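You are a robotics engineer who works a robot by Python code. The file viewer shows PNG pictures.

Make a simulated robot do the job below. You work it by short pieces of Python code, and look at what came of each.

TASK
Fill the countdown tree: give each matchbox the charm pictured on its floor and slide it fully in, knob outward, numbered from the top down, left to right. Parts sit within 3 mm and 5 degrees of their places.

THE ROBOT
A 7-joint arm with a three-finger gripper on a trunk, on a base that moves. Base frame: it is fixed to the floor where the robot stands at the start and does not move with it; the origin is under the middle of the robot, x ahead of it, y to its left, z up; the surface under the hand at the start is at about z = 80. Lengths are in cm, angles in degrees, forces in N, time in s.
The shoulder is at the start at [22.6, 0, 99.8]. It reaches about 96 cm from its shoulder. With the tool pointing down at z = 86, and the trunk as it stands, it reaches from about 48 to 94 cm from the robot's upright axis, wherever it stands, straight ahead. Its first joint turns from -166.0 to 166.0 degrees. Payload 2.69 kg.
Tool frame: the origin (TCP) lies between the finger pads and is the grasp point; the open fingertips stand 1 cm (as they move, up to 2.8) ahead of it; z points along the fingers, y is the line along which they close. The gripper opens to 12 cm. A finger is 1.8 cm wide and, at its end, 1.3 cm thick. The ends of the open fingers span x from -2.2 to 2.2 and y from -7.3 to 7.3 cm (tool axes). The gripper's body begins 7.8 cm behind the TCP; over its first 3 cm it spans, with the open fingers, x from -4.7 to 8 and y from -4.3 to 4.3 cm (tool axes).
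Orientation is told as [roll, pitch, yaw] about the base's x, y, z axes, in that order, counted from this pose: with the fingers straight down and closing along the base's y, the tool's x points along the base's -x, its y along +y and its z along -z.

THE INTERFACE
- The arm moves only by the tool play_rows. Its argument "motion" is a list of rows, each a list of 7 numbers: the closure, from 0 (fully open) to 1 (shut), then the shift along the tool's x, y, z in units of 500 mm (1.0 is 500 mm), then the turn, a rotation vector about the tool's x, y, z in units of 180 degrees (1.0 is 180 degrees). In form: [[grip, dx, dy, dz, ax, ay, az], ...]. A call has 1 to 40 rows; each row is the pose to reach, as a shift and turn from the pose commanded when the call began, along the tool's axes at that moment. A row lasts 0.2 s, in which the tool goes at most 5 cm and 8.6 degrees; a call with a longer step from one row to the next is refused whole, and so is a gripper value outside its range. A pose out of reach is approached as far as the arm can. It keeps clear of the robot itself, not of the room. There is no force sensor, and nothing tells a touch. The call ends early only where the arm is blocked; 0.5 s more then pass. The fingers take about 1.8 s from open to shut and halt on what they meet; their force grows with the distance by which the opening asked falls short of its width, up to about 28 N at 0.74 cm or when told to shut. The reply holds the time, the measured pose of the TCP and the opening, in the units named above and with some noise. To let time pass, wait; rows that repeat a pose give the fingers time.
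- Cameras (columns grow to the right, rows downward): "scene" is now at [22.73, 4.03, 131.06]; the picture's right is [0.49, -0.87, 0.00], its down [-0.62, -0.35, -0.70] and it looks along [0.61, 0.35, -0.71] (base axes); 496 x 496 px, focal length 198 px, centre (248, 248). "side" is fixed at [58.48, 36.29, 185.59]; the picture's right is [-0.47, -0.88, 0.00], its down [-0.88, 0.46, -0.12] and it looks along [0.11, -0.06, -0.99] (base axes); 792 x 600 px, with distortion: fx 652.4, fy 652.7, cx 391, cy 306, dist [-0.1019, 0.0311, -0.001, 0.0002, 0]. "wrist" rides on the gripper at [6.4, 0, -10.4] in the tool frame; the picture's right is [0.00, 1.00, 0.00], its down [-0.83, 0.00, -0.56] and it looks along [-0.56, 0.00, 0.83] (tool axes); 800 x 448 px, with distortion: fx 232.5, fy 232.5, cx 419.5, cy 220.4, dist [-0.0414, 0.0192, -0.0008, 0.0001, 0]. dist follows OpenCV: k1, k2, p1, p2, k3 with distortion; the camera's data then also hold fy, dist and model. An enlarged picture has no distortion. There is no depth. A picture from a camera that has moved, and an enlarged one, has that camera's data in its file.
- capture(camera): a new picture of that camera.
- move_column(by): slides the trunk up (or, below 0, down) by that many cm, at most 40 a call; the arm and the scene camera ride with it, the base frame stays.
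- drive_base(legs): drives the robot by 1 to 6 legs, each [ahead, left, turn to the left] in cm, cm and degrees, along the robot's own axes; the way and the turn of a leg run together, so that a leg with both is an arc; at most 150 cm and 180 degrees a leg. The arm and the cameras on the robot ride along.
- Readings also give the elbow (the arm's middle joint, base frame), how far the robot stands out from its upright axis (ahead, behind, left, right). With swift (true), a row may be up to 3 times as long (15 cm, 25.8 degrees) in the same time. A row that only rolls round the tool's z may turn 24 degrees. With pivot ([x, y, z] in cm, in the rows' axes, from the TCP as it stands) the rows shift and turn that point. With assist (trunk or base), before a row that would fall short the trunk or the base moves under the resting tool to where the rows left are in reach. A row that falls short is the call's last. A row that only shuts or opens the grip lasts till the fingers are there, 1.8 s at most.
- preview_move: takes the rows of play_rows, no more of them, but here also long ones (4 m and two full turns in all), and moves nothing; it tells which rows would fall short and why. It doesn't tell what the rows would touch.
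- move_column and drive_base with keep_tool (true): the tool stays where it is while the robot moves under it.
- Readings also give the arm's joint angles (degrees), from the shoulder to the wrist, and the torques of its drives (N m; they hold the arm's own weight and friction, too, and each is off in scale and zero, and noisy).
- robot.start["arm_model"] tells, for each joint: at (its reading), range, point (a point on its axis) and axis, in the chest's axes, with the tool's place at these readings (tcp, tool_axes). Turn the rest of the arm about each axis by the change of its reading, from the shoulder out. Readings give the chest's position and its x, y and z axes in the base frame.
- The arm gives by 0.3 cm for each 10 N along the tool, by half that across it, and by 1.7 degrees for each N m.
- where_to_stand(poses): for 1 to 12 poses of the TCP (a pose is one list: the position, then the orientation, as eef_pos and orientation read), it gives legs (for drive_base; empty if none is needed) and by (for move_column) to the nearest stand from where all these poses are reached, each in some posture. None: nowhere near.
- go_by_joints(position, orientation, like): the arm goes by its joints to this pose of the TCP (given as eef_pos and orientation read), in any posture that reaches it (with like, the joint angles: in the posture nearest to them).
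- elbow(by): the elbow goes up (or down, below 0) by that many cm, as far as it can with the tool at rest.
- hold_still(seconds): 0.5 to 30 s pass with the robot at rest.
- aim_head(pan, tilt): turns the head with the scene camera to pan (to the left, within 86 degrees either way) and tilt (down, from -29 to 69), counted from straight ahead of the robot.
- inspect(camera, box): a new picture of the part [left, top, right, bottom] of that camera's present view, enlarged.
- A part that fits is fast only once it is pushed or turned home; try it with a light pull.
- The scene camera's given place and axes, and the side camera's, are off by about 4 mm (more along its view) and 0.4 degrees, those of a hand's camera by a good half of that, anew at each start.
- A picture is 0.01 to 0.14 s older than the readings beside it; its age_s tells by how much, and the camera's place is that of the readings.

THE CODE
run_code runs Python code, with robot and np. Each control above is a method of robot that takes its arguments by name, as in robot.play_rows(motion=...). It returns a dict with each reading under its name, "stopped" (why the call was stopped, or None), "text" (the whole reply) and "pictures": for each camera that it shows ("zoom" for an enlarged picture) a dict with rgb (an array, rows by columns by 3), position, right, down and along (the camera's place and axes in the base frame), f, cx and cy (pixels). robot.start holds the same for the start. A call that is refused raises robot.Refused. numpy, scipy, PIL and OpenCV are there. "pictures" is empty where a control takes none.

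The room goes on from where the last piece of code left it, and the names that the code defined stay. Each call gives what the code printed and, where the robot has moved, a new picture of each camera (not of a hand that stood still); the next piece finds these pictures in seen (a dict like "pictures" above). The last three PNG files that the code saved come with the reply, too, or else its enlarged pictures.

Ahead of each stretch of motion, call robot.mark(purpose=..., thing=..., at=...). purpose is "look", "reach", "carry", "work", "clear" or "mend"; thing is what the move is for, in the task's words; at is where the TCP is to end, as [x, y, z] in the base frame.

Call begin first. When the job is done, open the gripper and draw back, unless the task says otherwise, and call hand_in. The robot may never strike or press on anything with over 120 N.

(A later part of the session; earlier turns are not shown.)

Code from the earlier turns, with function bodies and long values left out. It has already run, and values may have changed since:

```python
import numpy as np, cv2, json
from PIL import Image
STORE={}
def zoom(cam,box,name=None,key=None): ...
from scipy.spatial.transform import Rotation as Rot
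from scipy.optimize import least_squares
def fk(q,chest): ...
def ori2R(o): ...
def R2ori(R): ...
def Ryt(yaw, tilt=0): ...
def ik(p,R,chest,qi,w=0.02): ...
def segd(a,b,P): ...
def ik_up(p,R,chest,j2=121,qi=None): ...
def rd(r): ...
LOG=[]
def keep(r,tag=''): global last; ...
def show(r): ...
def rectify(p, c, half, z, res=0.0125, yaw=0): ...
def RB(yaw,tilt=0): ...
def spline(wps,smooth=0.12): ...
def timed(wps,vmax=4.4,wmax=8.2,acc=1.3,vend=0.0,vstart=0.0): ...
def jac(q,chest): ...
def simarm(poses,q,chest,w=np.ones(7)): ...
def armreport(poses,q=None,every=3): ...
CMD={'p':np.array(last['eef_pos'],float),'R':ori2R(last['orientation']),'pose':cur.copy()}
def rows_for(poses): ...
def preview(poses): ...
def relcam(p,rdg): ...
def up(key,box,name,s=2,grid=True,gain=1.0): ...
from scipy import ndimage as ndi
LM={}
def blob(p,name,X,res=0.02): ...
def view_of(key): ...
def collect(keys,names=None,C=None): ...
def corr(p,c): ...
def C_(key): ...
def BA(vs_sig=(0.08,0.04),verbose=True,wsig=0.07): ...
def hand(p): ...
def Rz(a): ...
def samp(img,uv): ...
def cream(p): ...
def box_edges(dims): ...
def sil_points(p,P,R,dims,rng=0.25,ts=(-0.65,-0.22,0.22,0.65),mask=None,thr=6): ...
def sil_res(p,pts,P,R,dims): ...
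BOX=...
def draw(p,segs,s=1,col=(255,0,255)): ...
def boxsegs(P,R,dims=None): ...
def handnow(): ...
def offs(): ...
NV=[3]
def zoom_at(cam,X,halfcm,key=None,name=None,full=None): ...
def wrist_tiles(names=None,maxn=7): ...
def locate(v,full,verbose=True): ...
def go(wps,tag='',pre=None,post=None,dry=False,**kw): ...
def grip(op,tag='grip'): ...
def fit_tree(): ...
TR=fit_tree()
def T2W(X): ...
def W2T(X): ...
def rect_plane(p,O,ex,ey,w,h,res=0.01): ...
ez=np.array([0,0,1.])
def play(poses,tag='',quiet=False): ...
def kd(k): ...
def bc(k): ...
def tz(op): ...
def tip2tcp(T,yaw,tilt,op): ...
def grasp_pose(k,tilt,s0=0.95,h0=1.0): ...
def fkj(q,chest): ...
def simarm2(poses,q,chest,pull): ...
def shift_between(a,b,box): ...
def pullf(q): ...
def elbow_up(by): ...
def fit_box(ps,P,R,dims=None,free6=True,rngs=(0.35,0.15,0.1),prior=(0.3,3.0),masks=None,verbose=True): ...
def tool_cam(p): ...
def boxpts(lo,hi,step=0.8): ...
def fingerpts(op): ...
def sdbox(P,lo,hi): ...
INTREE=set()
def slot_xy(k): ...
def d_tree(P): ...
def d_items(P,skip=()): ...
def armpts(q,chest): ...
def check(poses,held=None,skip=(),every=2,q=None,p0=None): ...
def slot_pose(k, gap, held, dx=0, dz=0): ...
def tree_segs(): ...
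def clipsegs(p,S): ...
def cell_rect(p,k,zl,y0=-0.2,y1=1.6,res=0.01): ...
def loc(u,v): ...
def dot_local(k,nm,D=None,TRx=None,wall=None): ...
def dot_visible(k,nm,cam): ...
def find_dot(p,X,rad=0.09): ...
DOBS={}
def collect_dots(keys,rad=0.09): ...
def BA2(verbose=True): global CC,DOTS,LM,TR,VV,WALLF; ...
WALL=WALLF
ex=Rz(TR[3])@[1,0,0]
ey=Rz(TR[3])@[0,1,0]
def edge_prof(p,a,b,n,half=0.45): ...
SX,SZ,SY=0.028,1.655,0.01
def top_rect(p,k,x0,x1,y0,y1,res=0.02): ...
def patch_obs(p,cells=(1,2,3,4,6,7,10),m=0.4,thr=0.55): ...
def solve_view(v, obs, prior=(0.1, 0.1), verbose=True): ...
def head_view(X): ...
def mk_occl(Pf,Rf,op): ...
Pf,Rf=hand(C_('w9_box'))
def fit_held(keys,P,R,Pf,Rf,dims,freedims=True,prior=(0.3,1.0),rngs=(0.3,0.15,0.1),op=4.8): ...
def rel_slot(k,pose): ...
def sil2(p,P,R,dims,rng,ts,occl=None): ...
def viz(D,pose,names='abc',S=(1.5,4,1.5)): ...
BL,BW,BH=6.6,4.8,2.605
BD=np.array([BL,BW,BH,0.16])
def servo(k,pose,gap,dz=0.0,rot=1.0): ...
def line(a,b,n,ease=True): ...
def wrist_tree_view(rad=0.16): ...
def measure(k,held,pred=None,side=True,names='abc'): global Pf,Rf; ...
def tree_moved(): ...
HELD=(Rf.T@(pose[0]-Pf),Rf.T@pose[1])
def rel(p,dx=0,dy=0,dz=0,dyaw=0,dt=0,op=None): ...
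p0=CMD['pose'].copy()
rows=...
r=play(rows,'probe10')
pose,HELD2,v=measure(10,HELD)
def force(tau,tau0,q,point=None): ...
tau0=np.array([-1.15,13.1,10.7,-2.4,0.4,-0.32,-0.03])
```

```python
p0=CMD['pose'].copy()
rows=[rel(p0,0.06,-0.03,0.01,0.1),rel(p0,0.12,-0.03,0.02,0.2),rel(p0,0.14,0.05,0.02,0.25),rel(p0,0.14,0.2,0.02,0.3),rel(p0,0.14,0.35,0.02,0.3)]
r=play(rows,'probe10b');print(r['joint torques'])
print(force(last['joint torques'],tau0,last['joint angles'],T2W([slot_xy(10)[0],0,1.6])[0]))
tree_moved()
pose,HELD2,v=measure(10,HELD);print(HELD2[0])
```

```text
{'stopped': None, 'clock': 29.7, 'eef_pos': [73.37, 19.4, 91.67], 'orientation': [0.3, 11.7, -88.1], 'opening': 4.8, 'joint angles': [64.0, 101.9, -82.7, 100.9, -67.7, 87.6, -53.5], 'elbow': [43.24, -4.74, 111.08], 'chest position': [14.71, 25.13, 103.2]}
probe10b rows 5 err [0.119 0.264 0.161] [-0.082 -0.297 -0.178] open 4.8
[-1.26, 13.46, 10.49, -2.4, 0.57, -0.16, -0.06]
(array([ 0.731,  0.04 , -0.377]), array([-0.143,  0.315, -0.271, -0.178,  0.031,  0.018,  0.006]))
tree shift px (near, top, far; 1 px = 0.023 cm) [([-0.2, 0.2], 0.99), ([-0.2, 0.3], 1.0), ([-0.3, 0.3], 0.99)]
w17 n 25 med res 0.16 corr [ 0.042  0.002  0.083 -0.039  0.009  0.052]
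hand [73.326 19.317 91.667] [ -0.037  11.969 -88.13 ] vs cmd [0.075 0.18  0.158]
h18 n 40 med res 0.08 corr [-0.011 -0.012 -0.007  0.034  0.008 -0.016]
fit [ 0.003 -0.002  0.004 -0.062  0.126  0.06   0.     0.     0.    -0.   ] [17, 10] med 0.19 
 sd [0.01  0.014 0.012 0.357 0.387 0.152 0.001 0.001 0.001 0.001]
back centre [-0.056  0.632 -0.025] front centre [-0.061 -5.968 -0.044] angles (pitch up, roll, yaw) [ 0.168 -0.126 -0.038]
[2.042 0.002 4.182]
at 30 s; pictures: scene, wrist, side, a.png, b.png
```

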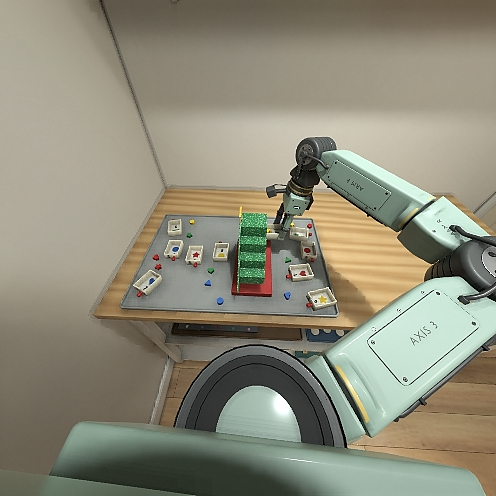

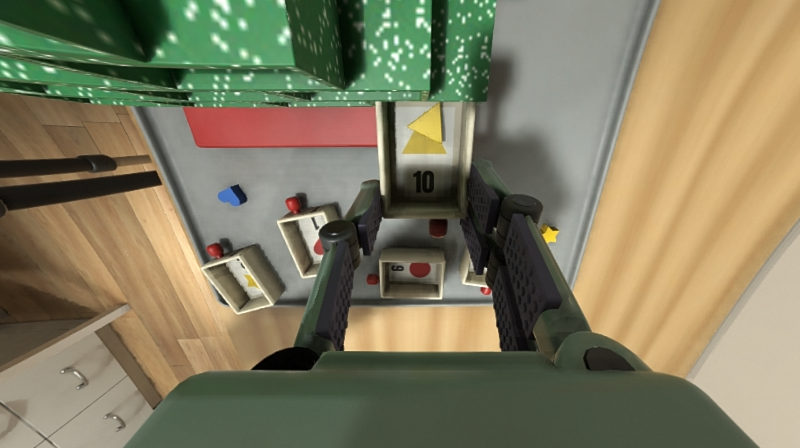

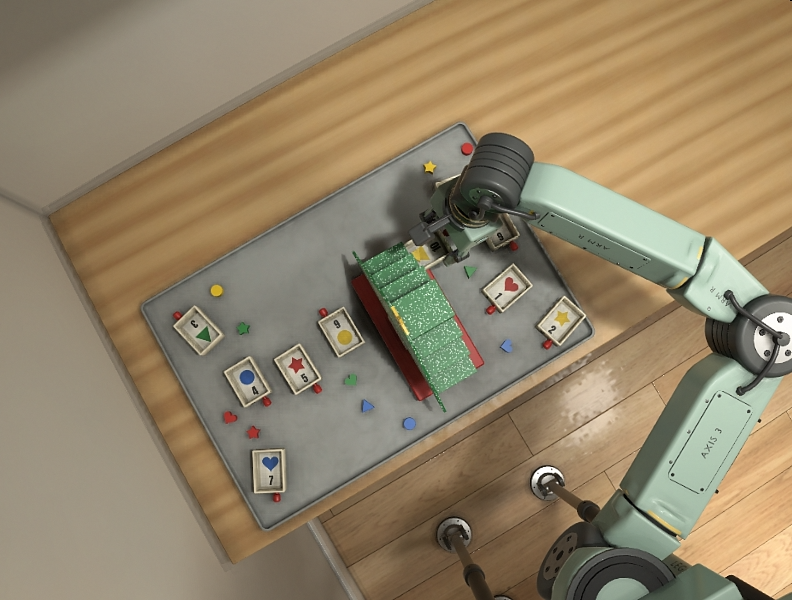

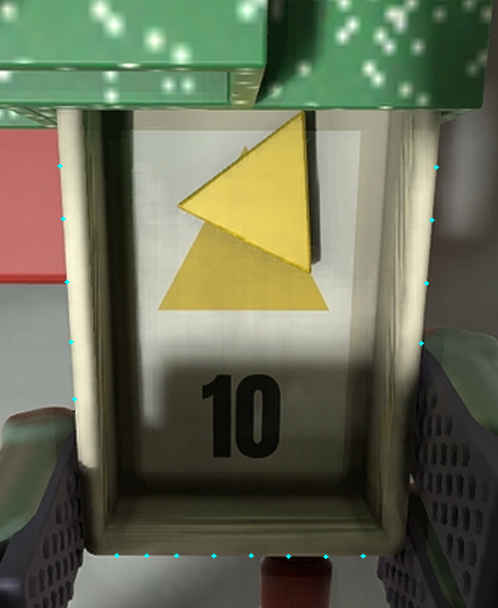

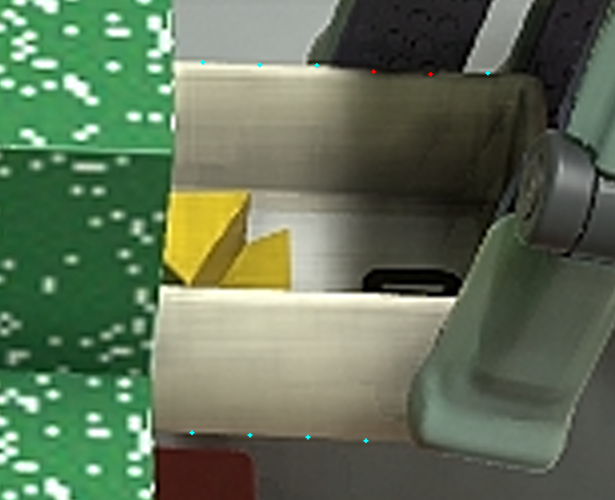

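```python
def finger_gap(Pf,Rf,op=4.8):
    c=np.array([[2.2,op/2+0.6,tz(op)]]);return SY-W2T(Pf+c@Rf.T)[0,1]
fg=finger_gap(Pf,Rf);print('finger gap',fg)
p0=CMD['pose'].copy();adv=fg-0.25
rows=line(p0,rel(p0,0,adv,0),6)
for i in range(len(rows)): rows[i]=rel(rows[i],0.05*min(1,(i+1)/2),0,0.03*min(1,(i+1)/2))
r=play(rows,'insert10');print(r['joint torques'])
print(force(last['joint torques'],tau0,last['joint angles'],T2W([slot_xy(10)[0],0,1.6])[0]))
tree_moved()
pose,HELD2,v=measure(10,HELD);print(HELD2[0],finger_gap(Pf,Rf))
```

```text
finger gap 2.8085970091448753
{'stopped': None, 'clock': 31.2, 'eef_pos': [73.33, 21.66, 91.69], 'orientation': [0.3, 11.6, -88.1], 'opening': 4.8, 'joint angles': [61.9, 102.4, -82.8, 102.1, -67.6, 86.8, -50.2], 'elbow': [44.1, -3.96, 111.48], 'chest position': [14.71, 25.13, 103.2]}
insert10 rows 6 err [ 0.112 -0.035  0.151] [-0.182 -0.3   -0.178] open 4.8
[-1.18, 12.61, 10.86, -1.74, 0.83, -0.28, -0.08]
(array([ 1.273, -0.845, -0.227]), array([ 0.356, -0.359,  0.087,  0.093,  0.036, -0.071, -0.018]))
tree shift px (near, top, far; 1 px = 0.023 cm) [([-0.2, 0.3], 0.99), ([-0.2, 0.3], 0.99), ([-0.3, 0.4], 0.63)]
w19 n 22 med res 0.18 corr [ 0.051 -0.005  0.048 -0.084  0.024  0.02 ]
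hand [73.239 21.822 91.725] [ -0.027  11.911 -88.181] vs cmd [0.022 0.127 0.186]
h20 n 39 med res 0.08 corr [-0.029 -0.011 -0.002  0.039 -0.014 -0.007]
fit [ 0.007  0.     0.015 -0.035 -0.04   0.085  0.     0.    -0.     0.   ] [10, 3] med 0.19 
 sd [0.017 0.016 0.025 0.447 0.487 0.239 0.001 0.001 0.001 0.001]
back centre [-0.055  3.136  0.028] front centre [-0.063 -3.464  0.035] angles (pitch up, roll, yaw) [-0.057 -0.163 -0.067]
[2.041 0.003 4.171] 0.30686677678825597
at 31 s; pictures: scene, wrist, side, a.png, b.png
```

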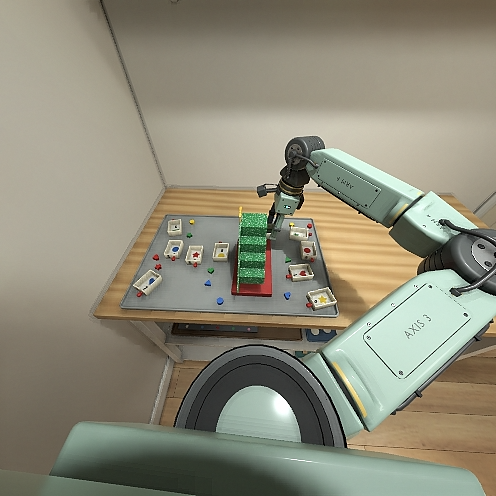

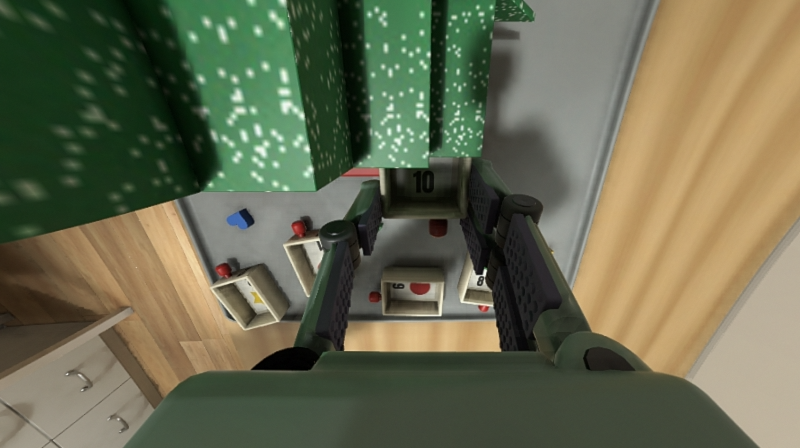

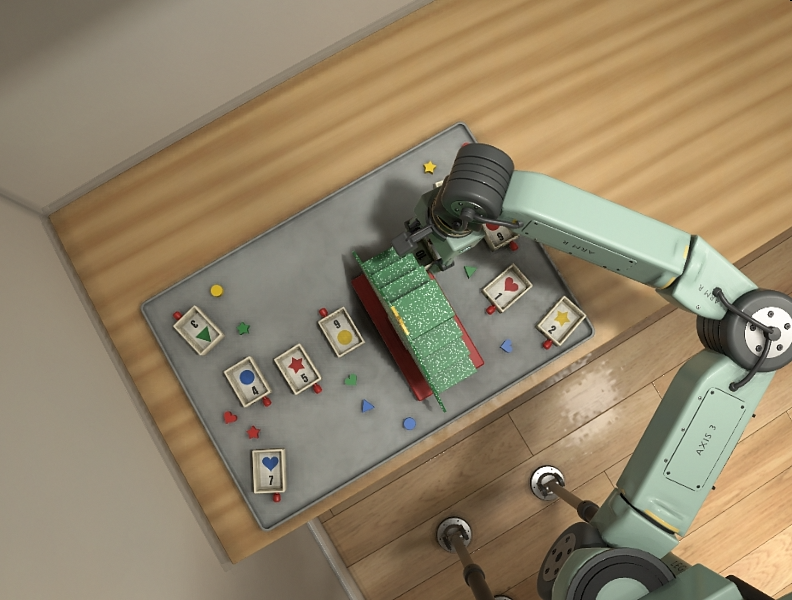

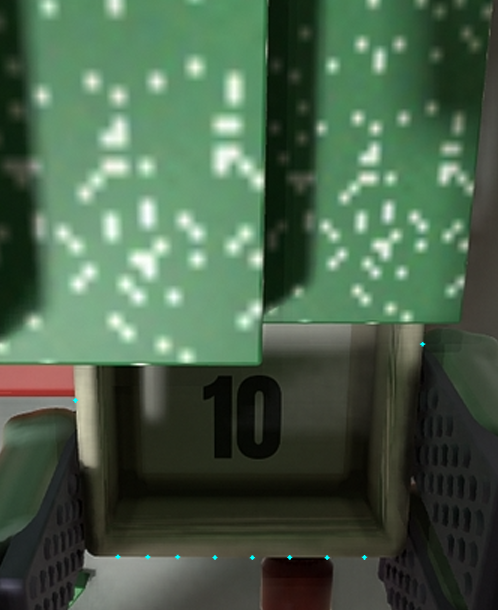

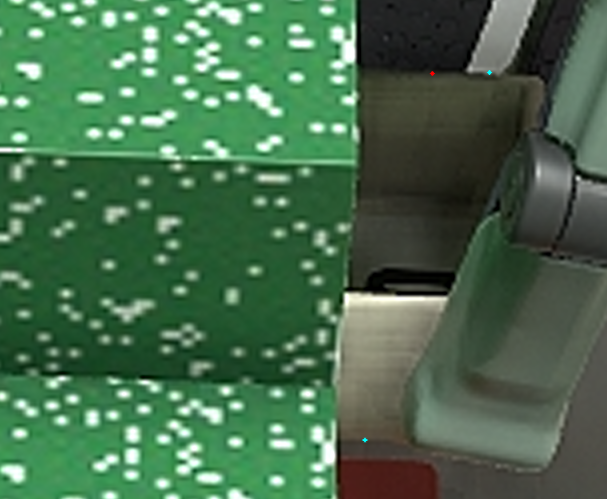

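```python
def knob_view(p,P,R,zc=1.3):
    im=rect_plane(p,P+R@[BL/2-0.5,2.4,zc],R[:,0],-R[:,1],3.0,2.6)
    f=im.astype(float);m=(f[...,0]>1.7*f[...,1])&(f[...,0]>1.7*f[...,2])&(f[...,0]>35);m=ndi.binary_fill_holes(ndi.binary_opening(m,iterations=2))
    ys_,xs_=np.nonzero(m[:,140:175]);xe=np.nonzero(m.sum(0)>25)[0].max()
    return im,(round(2.4-ys_.mean()*0.01,2),round(np.ptp(ys_)*0.01,2),round(xe*0.01-0.5,2))
L=[]
for k,key in((10,'s_b10'),(5,'s_b5'),(1,'s_b1'),(3,'w2_3'),(2,'w0_b2'),(1,'w0_b1')):
    im,o=knob_view(C_(key),bc(k),Rz(BOX[k][2]));L.append(im);print(k,key,o)
Image.fromarray(np.vstack([np.hstack(L[:3]),np.hstack(L[3:])])).save('a.png')
```

```text
10 s_b10 (np.float64(0.9), np.float64(1.16), np.float64(1.56))
5 s_b5 (np.float64(0.9), np.float64(1.15), np.float64(1.62))
1 s_b1 (np.float64(0.94), np.float64(1.14), np.float64(1.56))
3 w2_3 (np.float64(0.9), np.float64(1.16), np.float64(1.63))
2 w0_b2 (np.float64(0.9), np.float64(1.17), np.float64(1.72))
1 w0_b1 (np.float64(0.9), np.float64(1.24), np.float64(1.76))
at 31 s; pictures: a.png
```

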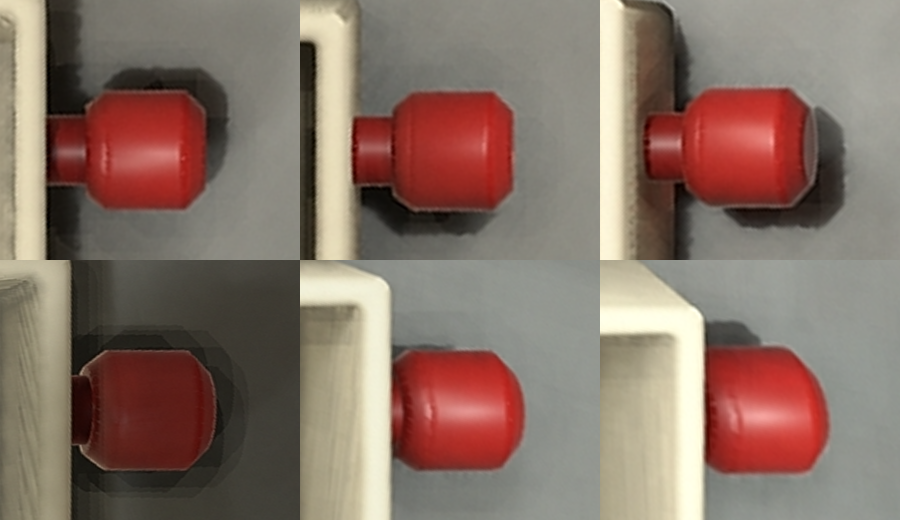

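```python
KN=np.array([BL/2+1.57,0.9,1.3])
_boxp=np.vstack([boxpts([-BL/2,-BW/2,0],[BL/2,BW/2,BH],0.6),boxpts([BL/2,0.3,0.7],[BL/2+1.6,1.5,1.9],0.6)])
OPP=2.9
def corner(op): return np.array([2.2,op/2+0.68,tz(op)])
def corner_pose(k,dy,dz,op,tilt,off,yaw=None):
    # commanded pose that puts the front finger's tip corner on the knob's line; dy from the tree's front, dz from the knob's axis
    x,z=slot_xy(k);X=T2W([x+SX+0.9,SY+dy,z+WALL+1.3+dz])[0];yaw=TR[3]-90 if yaw is None else yaw
    return np.r_[X-RB(yaw,tilt)@corner(op)-off,yaw,tilt,op]
OFFT=np.array([0.12,0.15,0.17])
depth=3.136;yk=-(BL-depth)-1.57
p0=CMD['pose'].copy();pb=corner_pose(10,yk-0.55,-0.45-0.2,OPP,p0[4],OFFT,p0[3]);print(W2T(pb[:3])-W2T(p0[:3]))
back=(pb[:3]-p0[:3])@ey;dzb=pb[2]-p0[2]
rows=[rel(p0,op=5.8),rel(p0,0.03,back*0.15,0,op=5.8),rel(p0,0.05,back*0.5,dzb*0.3,op=5.8),rel(p0,0.05,back*0.85,dzb*0.7,op=5.8),rel(p0,-0.1,back,dzb,op=5.8),rel(pb,0.5,op=4),pb,pb]
robot.mark(purpose='work',thing='matchbox 10: finger behind its knob',at=[float(x) for x in pb[:3]])
r=play(rows,'behind10')
def wrist_tree_view(rad=0.16,boxes=(('A',[355,0,495,78]),('B',[225,0,365,78]),('D',[485,0,625,78]),('E',[355,70,495,148]),('F',[225,70,365,148]))):
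    v=f'w{NV[0]}';NV[0]+=1
    for nm,b in boxes: zoom('wrist',b,None,f'{v}_T{nm}')
    zoom('wrist',[330,65,530,240],None,v+'_box');keys=[f'{v}_T{n}' for n,_ in boxes]
    for rd_ in(rad,0.06):
        for kk in[kk for kk in DOBS if kk[0]==v]: del DOBS[kk]
        collect_dots(keys,rd_)
        obs=[(key,T2W(dot_local(k,nm))[0],uv,0.008) for (vv,k,nm),(key,uv) in DOBS.items() if vv==v]
        solve_view(v,obs,verbose=rd_<0.1)
    return v
INTREE.add(10)
v=wrist_tree_view();Pf,Rf=hand(C_(v+'_box'));print('hand',Pf,R2ori(Rf),'vs cmd',Pf-CMD['p'])
hv=head_view(T2W([8.2,-4,1.6])[0])
x,z=slot_xy(10);P=T2W([x+SX,depth-BL/2,z+WALL-0.03])[0];R=Rz(TR[3]-90)@Rot.from_euler('y',2.2,degrees=True).as_matrix()
pose,D=fit_held([v+'_box',hv+'_box'],P,R,Pf,Rf,BD,False,prior=(0.15,1.5),rngs=(0.25,0.1,0.07),op=OPP);rel_slot(10,pose);viz(D,pose)
print('knob end',W2T(pose[0]+pose[1]@KN)[0]-[x+SX,SY,z+WALL+1.3],'corner',W2T(Pf+Rf@corner(OPP))[0]-[x+SX,SY,z+WALL+1.3])
Image.fromarray(cv2.resize(STORE[hv+'_box']['rgb'][130:370,130:430],None,fx=3,fy=3,interpolation=cv2.INTER_CUBIC)).save('b.png');Image.fromarray(STORE[v+'_box']['rgb']).save('c.png')
```

```text
[[-1.263 -5.316 -0.777]]
{'stopped': None, 'clock': 33.9, 'eef_pos': [72.16, 16.43, 90.91], 'orientation': [0.2, 11.8, -88.1], 'opening': 2.89, 'joint angles': [68.1, 101.3, -83.3, 102.3, -67.8, 87.3, -56.4], 'elbow': [40.88, -6.18, 110.57], 'chest position': [14.64, 25.15, 103.19]}
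behind10 rows 8 err [0.032 0.089 0.148] [ 0.014 -0.195 -0.158] open 2.89
w21 n 31 med res 0.18 corr [-0.028 -0.093 -0.009  0.034  0.003 -0.072]
hand [72.185 16.578 90.904] [  0.003  12.045 -88.116] vs cmd [0.056 0.237 0.143]
h22 n 39 med res 0.08 corr [-0.022 -0.011 -0.007  0.038 -0.003 -0.01 ]
fit [-0.059 -0.055  0.007 -0.227 -0.546 -0.095 -0.     0.     0.    -0.   ] [16, 16] med 0.16 
 sd [0.004 0.025 0.018 0.636 0.212 0.106 0.001 0.001 0.001 0.001]
back centre [-0.045  3.146  0.017] front centre [-0.056 -3.451 -0.174] angles (pitch up, roll, yaw) [ 1.654  0.229 -0.091]
knob end [ 0.842 -5.022 -0.165] corner [ 0.845 -5.49  -0.665]
at 34 s; pictures: scene, wrist, side, a.png, b.png, c.png
```

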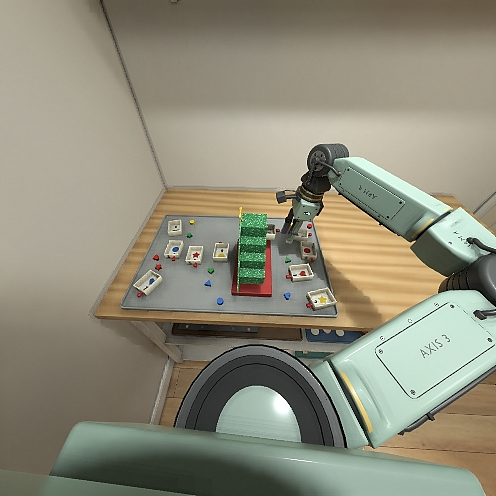

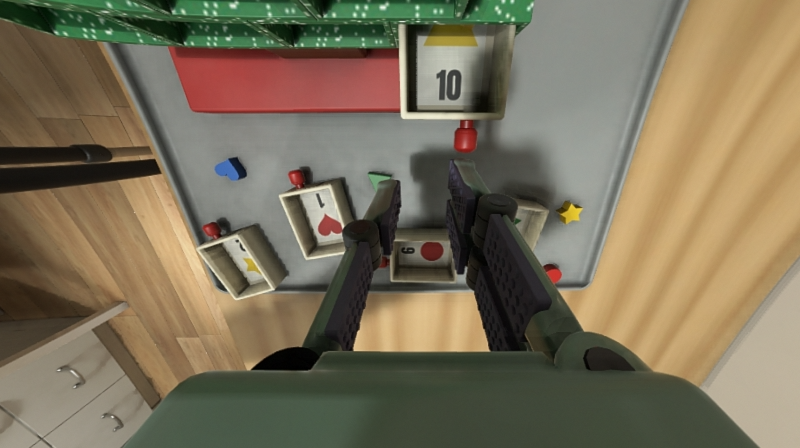

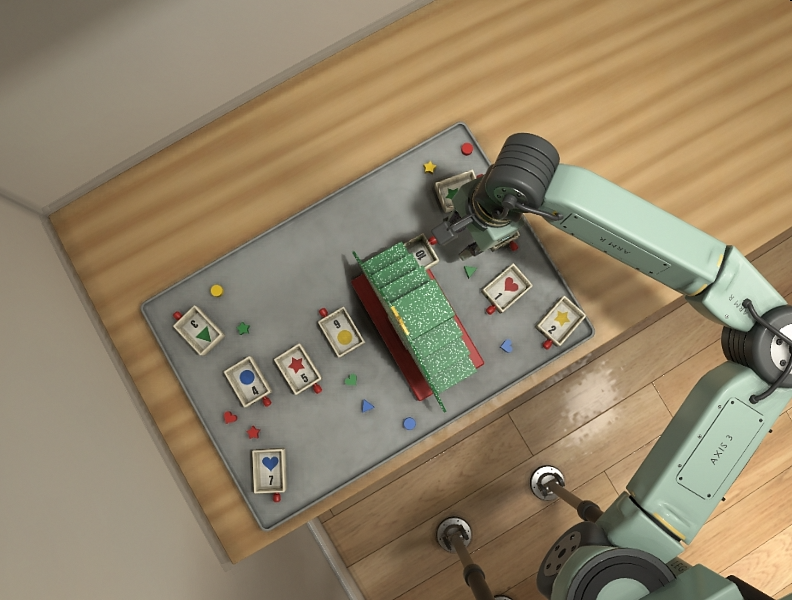

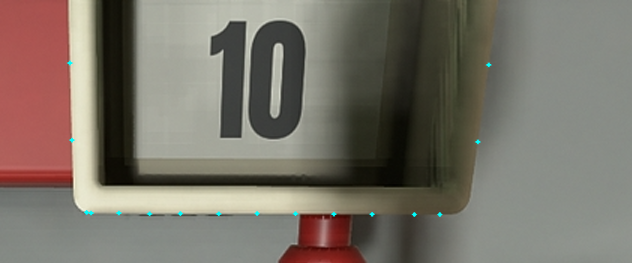

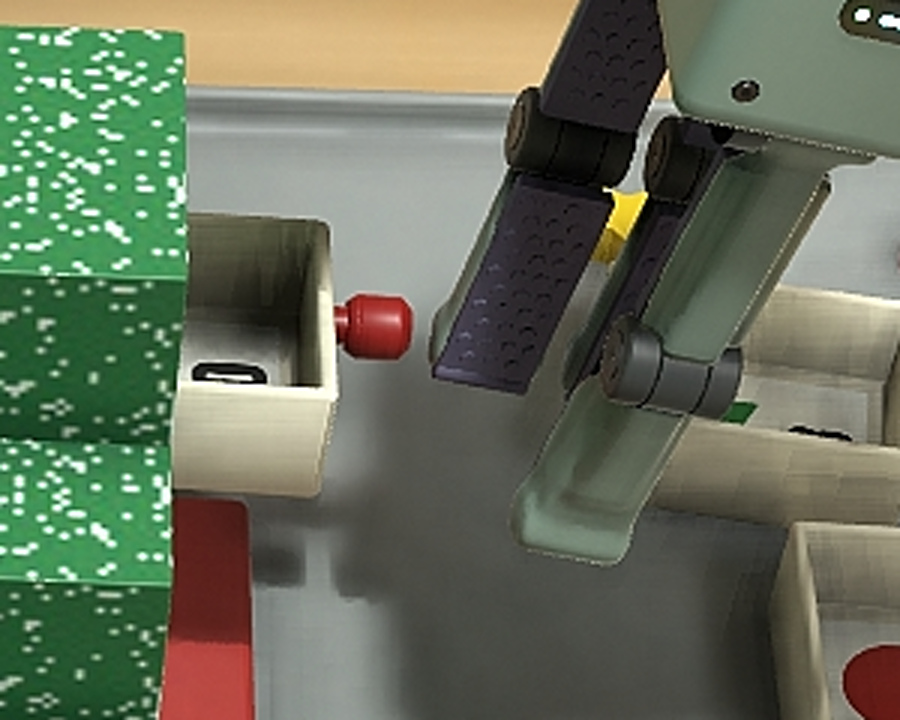

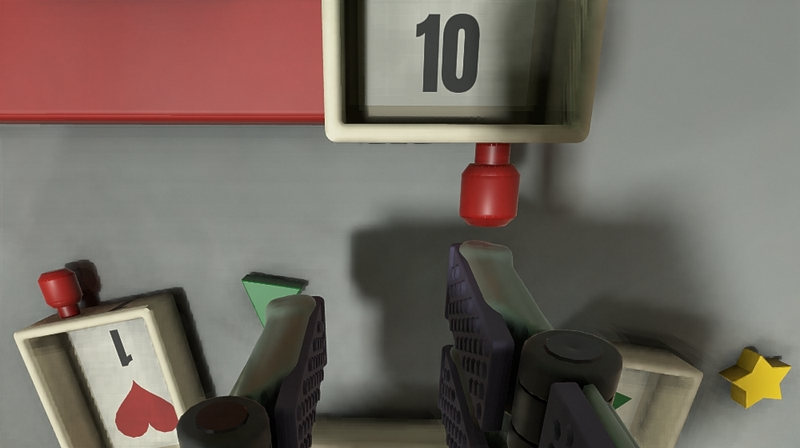

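```python
p0=CMD['pose'].copy();t_before=np.array(last['joint torques'])
robot.mark(purpose='work',thing='matchbox 10: push home',at=[float(x) for x in p0[:3]+3.9*ey])
rows=[rel(p0,0.03,0.25,0),rel(p0,0.05,0.6,0.04),rel(p0,0.06,1.0,0.12),rel(p0,0.07,1.4,0.19),rel(p0,0.07,1.7,0.21)]
r=play(rows,'push10a');print(r['joint torques'])
print(force(last['joint torques'],t_before,last['joint angles'],T2W([slot_xy(10)[0]+0.9,-4,1.6])[0]))
tree_moved()
def check_push(k,depth,op,show_=True):
    global Pf,Rf
    v=wrist_tree_view();Pf,Rf=hand(C_(v+'_box'));print('hand',Pf,R2ori(Rf),'vs cmd',Pf-CMD['p'])
    x,z=slot_xy(k);print('corner',W2T(Pf+Rf@corner(op))[0]-[x+SX,SY,z+WALL+1.3])
    p=C_(v+'_box');im=rect_plane(p,T2W([x+SX-3,1.0,z+WALL+1.3])[0],ex,-ey,6,7.0)
    f=im.astype(float);m=(f[...,0]>1.8*f[...,1])&(f[...,0]>1.8*f[...,2])&(f[...,0]>25);m[:,:310]=0;m[:,470:]=0
    wd=m.sum(1);print('knob rows (y, width)',[(round(1-i*0.01,2),int(wd[i])) for i in range(0,700,10) if wd[i]>0])
    if show_: Image.fromarray(im).save('a.png')
    return v
v=check_push(10,4.4,OPP)
zoom_at('scene',T2W([8.2,-2,1.6]),2,name='b.png');
```

```text
{'stopped': None, 'clock': 35.3, 'eef_pos': [72.2, 18.17, 90.98], 'orientation': [0.2, 11.8, -88.2], 'opening': 2.89, 'joint angles': [66.8, 101.7, -83.3, 103.2, -67.7, 86.7, -54.2], 'elbow': [41.52, -5.73, 111.0], 'chest position': [14.64, 25.15, 103.19]}
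push10a rows 5 err [0.057 0.127 0.008] [ 0.014 -0.195 -0.258] open 2.89
[-1.3, 12.19, 10.15, -2.85, 0.31, -0.37, -0.04]
(array([-0.499, -0.201,  1.185]), array([ 0.218, -0.571,  0.11 , -0.19 ,  0.051, -0.03 , -0.042]))
tree shift px (near, top, far; 1 px = 0.023 cm) [([-0.2, 0.3], 0.99), ([-0.2, 0.3], 0.99), ([-0.2, 0.3], 0.99)]
w23 n 45 med res 0.14 corr [-0.027  0.025  0.068 -0.014  0.005  0.005]
hand [72.16  18.199 91.036] [  0.025  12.011 -88.154] vs cmd [0.017 0.157 0.064]
corner [ 0.877 -3.872 -0.534]
knob rows (y, width) [(-2.4, 113), (-2.5, 106), (-2.6, 55), (-2.7, 54), (-2.8, 97), (-2.9, 113), (-3.0, 117), (-3.1, 117), (-3.2, 118), (-3.3, 118), (-3.4, 117), (-3.5, 105), (-3.6, 101), (-3.7, 99), (-3.8, 103), (-3.9, 79)]
at 35 s; pictures: scene, wrist, side, a.png, b.png
```

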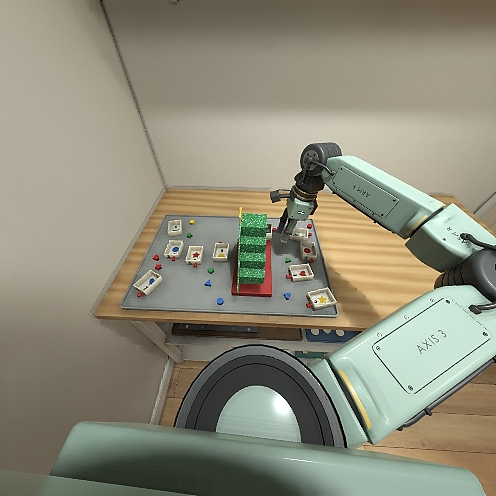

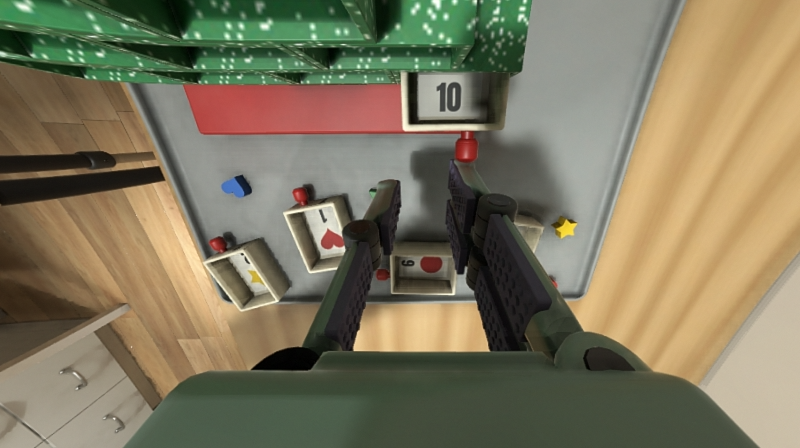

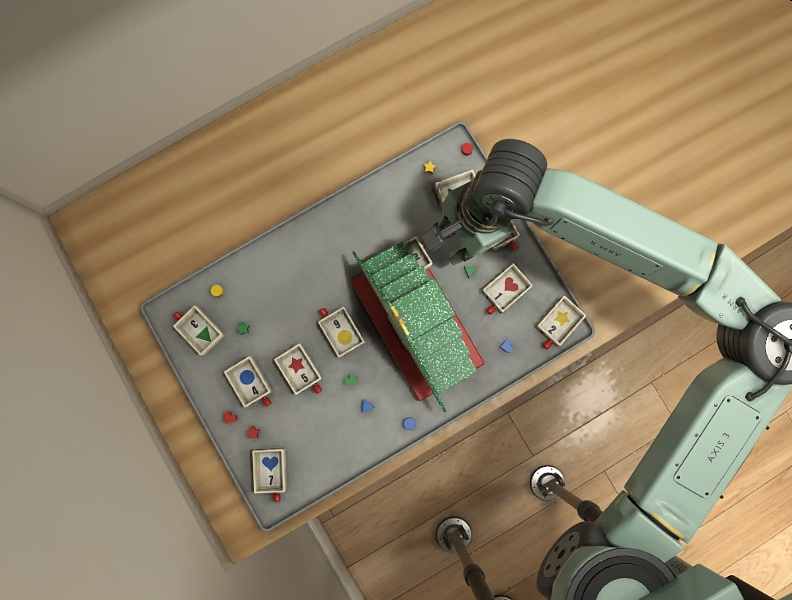

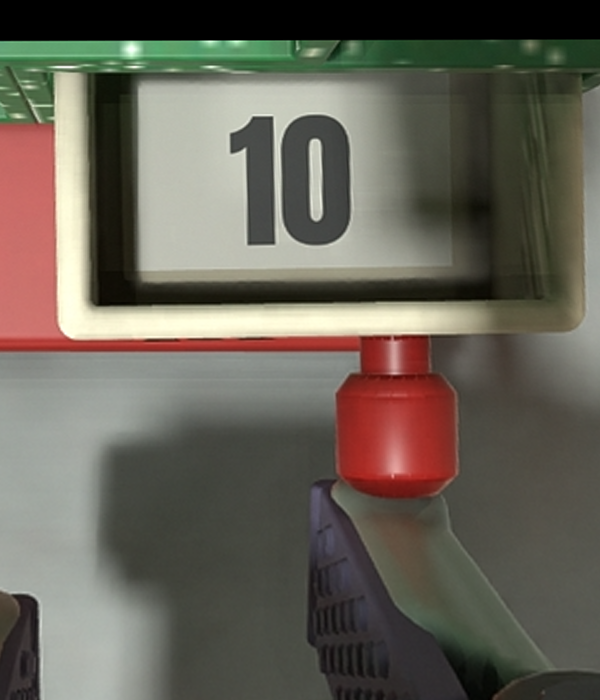

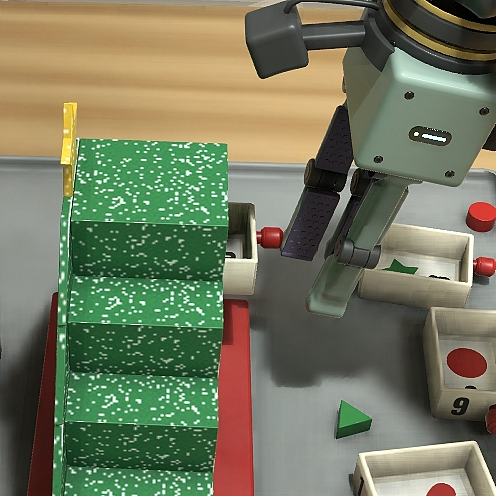

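```python
p0=CMD['pose'].copy();t_before=np.array(last['joint torques'])
rows=[rel(p0,0,0.35,0.02),rel(p0,0,1.0,0.04),rel(p0,0,1.65,0.04),rel(p0,0,2.1,0.04),rel(p0,0,2.32,0.04),rel(p0,0,2.42,0.04)]
r=play(rows,'push10b');print(r['joint torques'])
print(force(last['joint torques'],t_before,last['joint angles'],T2W([slot_xy(10)[0]+0.9,-1.5,1.6])[0]))
tree_moved()
v=check_push(10,6.6,OPP)
zoom_at('scene',T2W([8.2,-2,1.6]),2,name='b.png');
```

```text
{'stopped': None, 'clock': 36.7, 'eef_pos': [72.08, 20.49, 91.04], 'orientation': [0.2, 11.7, -88.2], 'opening': 2.83, 'joint angles': [64.7, 102.1, -83.3, 104.5, -67.6, 85.8, -51.0], 'elbow': [42.83, -5.2, 111.34], 'chest position': [14.64, 25.13, 103.19]}
push10b rows 6 err [0.016 0.029 0.028] [-0.086 -0.199 -0.258] open 2.83
[-2.46, 12.89, 11.06, -1.71, 0.66, -0.79, -0.04]
(array([ 0.003, -2.197, -1.201]), array([-0.075,  0.706,  0.048,  0.662, -0.128, -0.01 ,  0.05 ]))
tree shift px (near, top, far; 1 px = 0.023 cm) [([-0.2, 0.3], 0.99), ([-0.2, 0.3], 0.99), ([-0.4, 0.4], 0.74)]
w24 n 38 med res 0.11 corr [ 0.023 -0.002  0.047  0.006  0.021  0.028]
hand [72.077 20.556 91.043] [ -0.026  11.964 -88.198] vs cmd [0.013 0.095 0.032]
corner [ 0.871 -1.517 -0.531]
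knob rows (y, width) [(-0.1, 27), (-0.2, 104), (-0.3, 104), (-0.4, 102), (-0.5, 136), (-0.6, 144), (-0.7, 144), (-0.8, 144), (-0.9, 144), (-1.0, 145), (-1.1, 132), (-1.2, 128), (-1.3, 124), (-1.4, 134), (-1.5, 93), (-1.6, 61)]
at 37 s; pictures: scene, wrist, side, a.png, b.png
```

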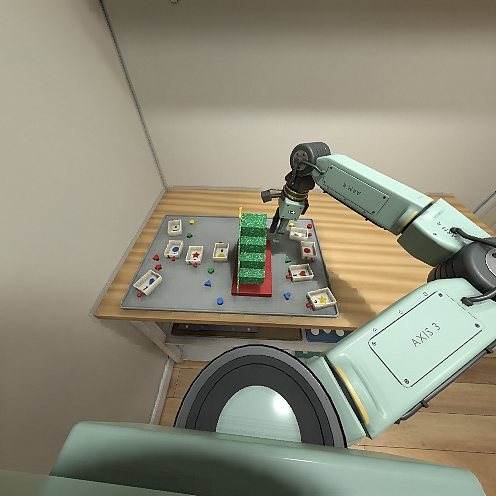

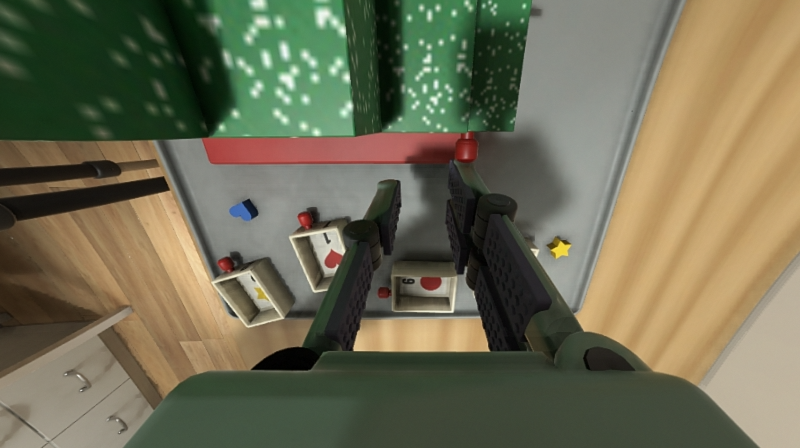

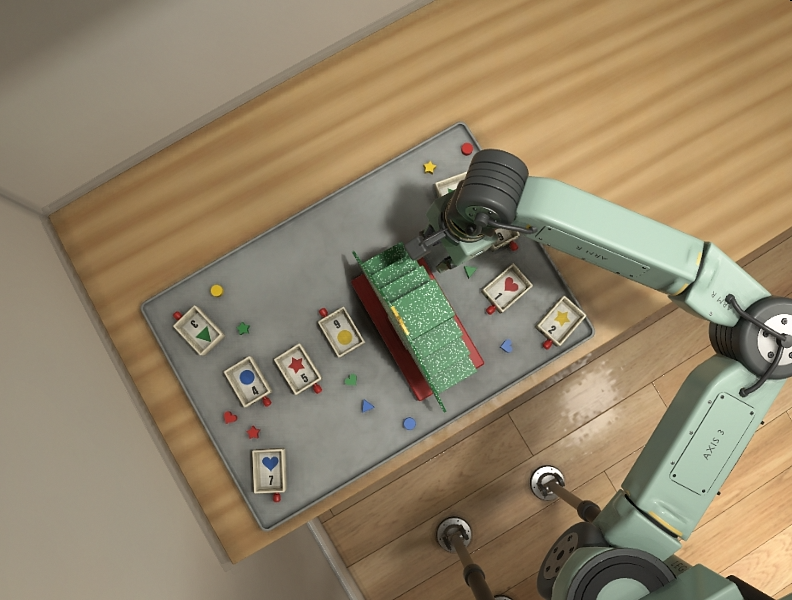

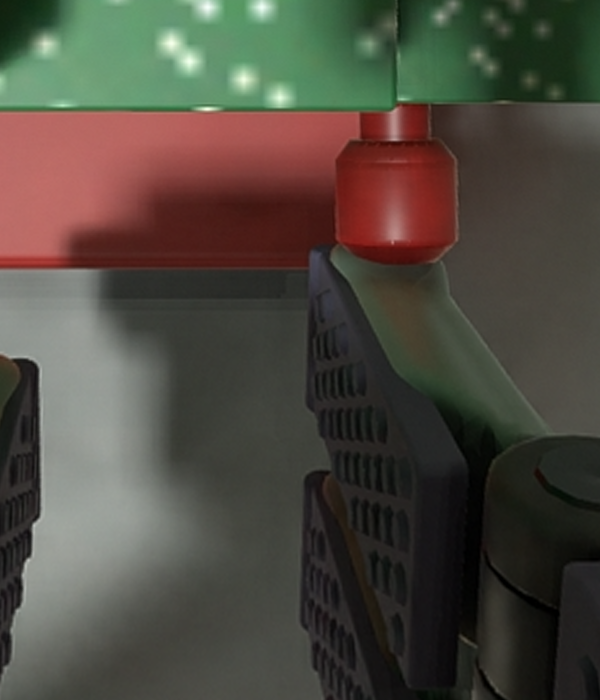

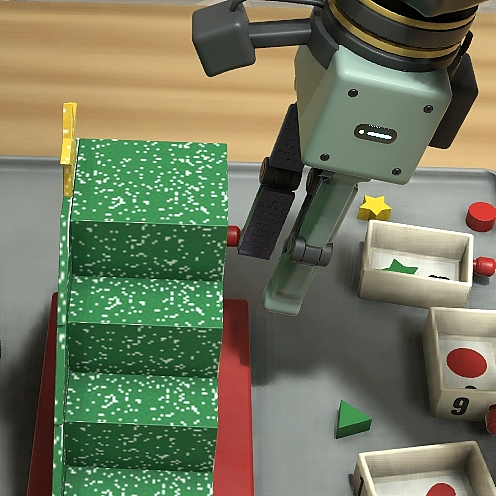

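```python
print(LM['rc'],LM['ys'],BOX[8],BOX[9])
L=[]
for key in('s_rc','w1_c','w0_b98','h1_R'):
    im,X,Y=rectify(C_(key),LM['rc']+[0,-0.5,0],3.5,80.5,0.0175);L.append(im)
Image.fromarray(np.vstack([np.hstack(L[:2]),np.hstack(L[2:])])).save('a.png')
p=zoom_at('scene',[[50.5,6,81]],2,name='b.png',key=hv+'_rim')
p=zoom_at('wrist',[[86.6,6.8,81]],2,name='c.png',key=v+'_rc')
```

```text
[86.516  6.769 81.088] [86.593 13.852 81.088] [ 80.652  11.716 -97.612] [  72.683    9.105 -179.64 ]
at 37 s; pictures: a.png, b.png, c.png
```

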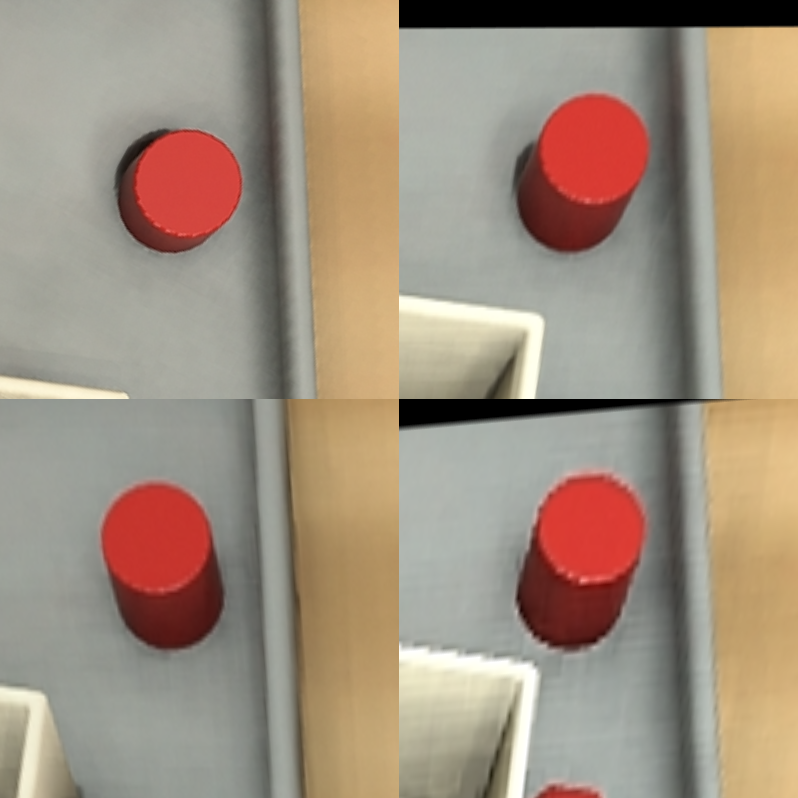

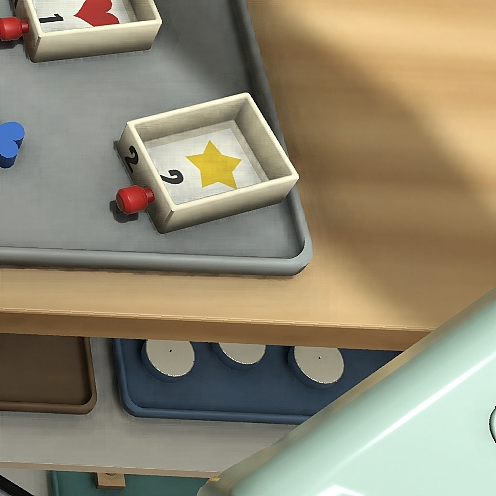

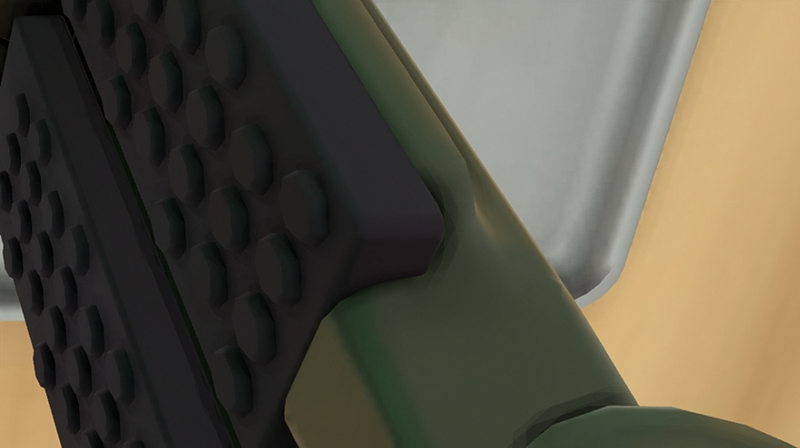

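```python
ZM=80.50
def refit_box(k,keys):
    P,R=bc(k),Rz(BOX[k][2]);x=np.zeros(3);pose=lambda x:(P+[x[0],x[1],0],R@Rz(x[2]),BD)
    for rng in(0.2,0.08):
        D=[(C_(key),sil2(C_(key),*pose(x),rng,(-0.8,-0.5,-0.2,0.2,0.5,0.8))) for key in keys]
        s=least_squares(lambda x:np.concatenate([sil_res(p,pts,*pose(x))/0.02 for p,pts in D]+[x/[0.5,0.5,5]]),x,loss='cauchy');x=s.x
    BOX[k]=BOX[k]+x;print(k,BOX[k],x,len(s.fun),round(np.median(np.abs(s.fun))*0.02,3))
for k in range(1,10): refit_box(k,[f's_b{k}'])
OFF=np.array([0.12,0.15,0.13]);ZG=83.77
c=LM['rc']+[0,0.08,0];p0=CMD['pose'].copy();P0=p0[:3]+OFF
wp=[[*(P0-1.5*ey+[0,0,0.2]),p0[3],11,2.9],[79,11.5,91,-79,5,2.8],[c[0]-0.6,c[1]+0.2,88,-71,0,2.7],[c[0],c[1],85.5,-70,0,2.7],[c[0],c[1],ZG,-70,0,2.7]]
ps=go(wp,dry=True,acc=1.0);Q=check(ps,skip=('rc',),every=2)
robot.mark(purpose='reach',thing='red circle charm',at=[float(c[0]),float(c[1]),ZG])
r=play(ps,'to rc')
def look_charm(nm,name='a.png'):
    global Pf,Rf
    v,full=wrist_tiles(maxn=3);Pf,Rf=locate(v,full)
    print('charm centre in tool axes',Rf.T@(LM[nm]-Pf),'tip z',(Pf+Rf@[0,0,tz(CMD['pose'][5])])[2])
    zoom('wrist',[350,140,500,250],name)
look_charm('rc')
```

```text
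1 [ 62.941  12.581 102.53 ] [-0.031  0.005 -0.062] 27 0.007
2 [ 54.283   7.505 109.534] [-0.024  0.012 -0.149] 30 0.006
3 [79.948 59.252 16.892] [-0.055 -0.012  0.039] 31 0.004
4 [  69.044   55.854 -176.468] [-0.035 -0.005 -0.152] 28 0.004
5 [  67.115   47.915 -175.497] [-0.038  0.002  0.007] 31 0.009
6 [69.086 39.18   3.004] [-0.043 -0.005  0.04 ] 31 0.007
7 [ 55.175  59.14  155.366] [-0.031 -0.009 -0.042] 30 0.005
8 [ 80.605  11.737 -97.566] [-0.047  0.021  0.046] 31 0.007
9 [  72.648    9.112 -179.574] [-0.035  0.007  0.066] 29 0.005
0 [ 72.1  20.   91.1 -88.   11.6   2.9] q [ 65 102 -83 104 -68  87 -52] tree -0.2 items 7.0 mat 7.5 arm 11.9 wall 43
2 [ 72.9  16.8  91.2 -87.    9.6   2.9] q [ 66 102 -83 101 -69  89 -56] tree 2.3 items 5.8 mat 7.7 arm 13.5 wall 45
4 [ 77.8  12.2  91.  -80.4   5.8   2.8] q [ 61 102 -85  88 -73  93 -71] tree 5.9 items 5.0 mat 7.6 arm 17.1 wall 49
6 [ 84.1   7.8  89.3 -73.1   0.9   2.7] q [ 52 100 -89  71 -79  94 -88] tree 10.7 items 3.5 mat 6.1 arm 20.4 wall 53
8 [ 86.4   6.7  85.3 -70.    0.    2.7] q [ 49  97 -92  64 -83  91 -95] tree 11.4 items 1.7 mat 2.2 arm 18.9 wall 55
10 [ 86.4   6.7  83.6 -70.    0.    2.7] q [ 49  96 -92  65 -84  90 -94] tree 10.8 items 1.8 mat 0.5 arm 18.6 wall 55
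min [-0.182  1.712  0.455 11.934]
{'stopped': None, 'clock': 39.3, 'eef_pos': [86.53, 6.87, 83.76], 'orientation': [-0.1, -0.1, -70.2], 'opening': 2.69, 'joint angles': [48.6, 96.7, -94.0, 64.3, -82.2, 89.4, -94.4], 'elbow': [51.13, 0.55, 107.09], 'chest position': [14.64, 25.15, 103.19]}
to rc rows 11 err [0.134 0.171 0.12 ] [-0.128  0.06  -0.2  ] open 2.69
w25 ['ys', 'n8', 'rc'] rms 0.81 
  hand [86.434  6.924 83.587] [ -0.222   0.353 -70.152] vs given [-0.077  0.136 -0.111] vs cmd [ 0.038  0.225 -0.053] [ 0.257  0.329 -0.151]
charm centre in tool axes [-0.189  0.034  2.498] tip z 80.7719267370626
at 39 s; pictures: scene, wrist, side, a.png
```

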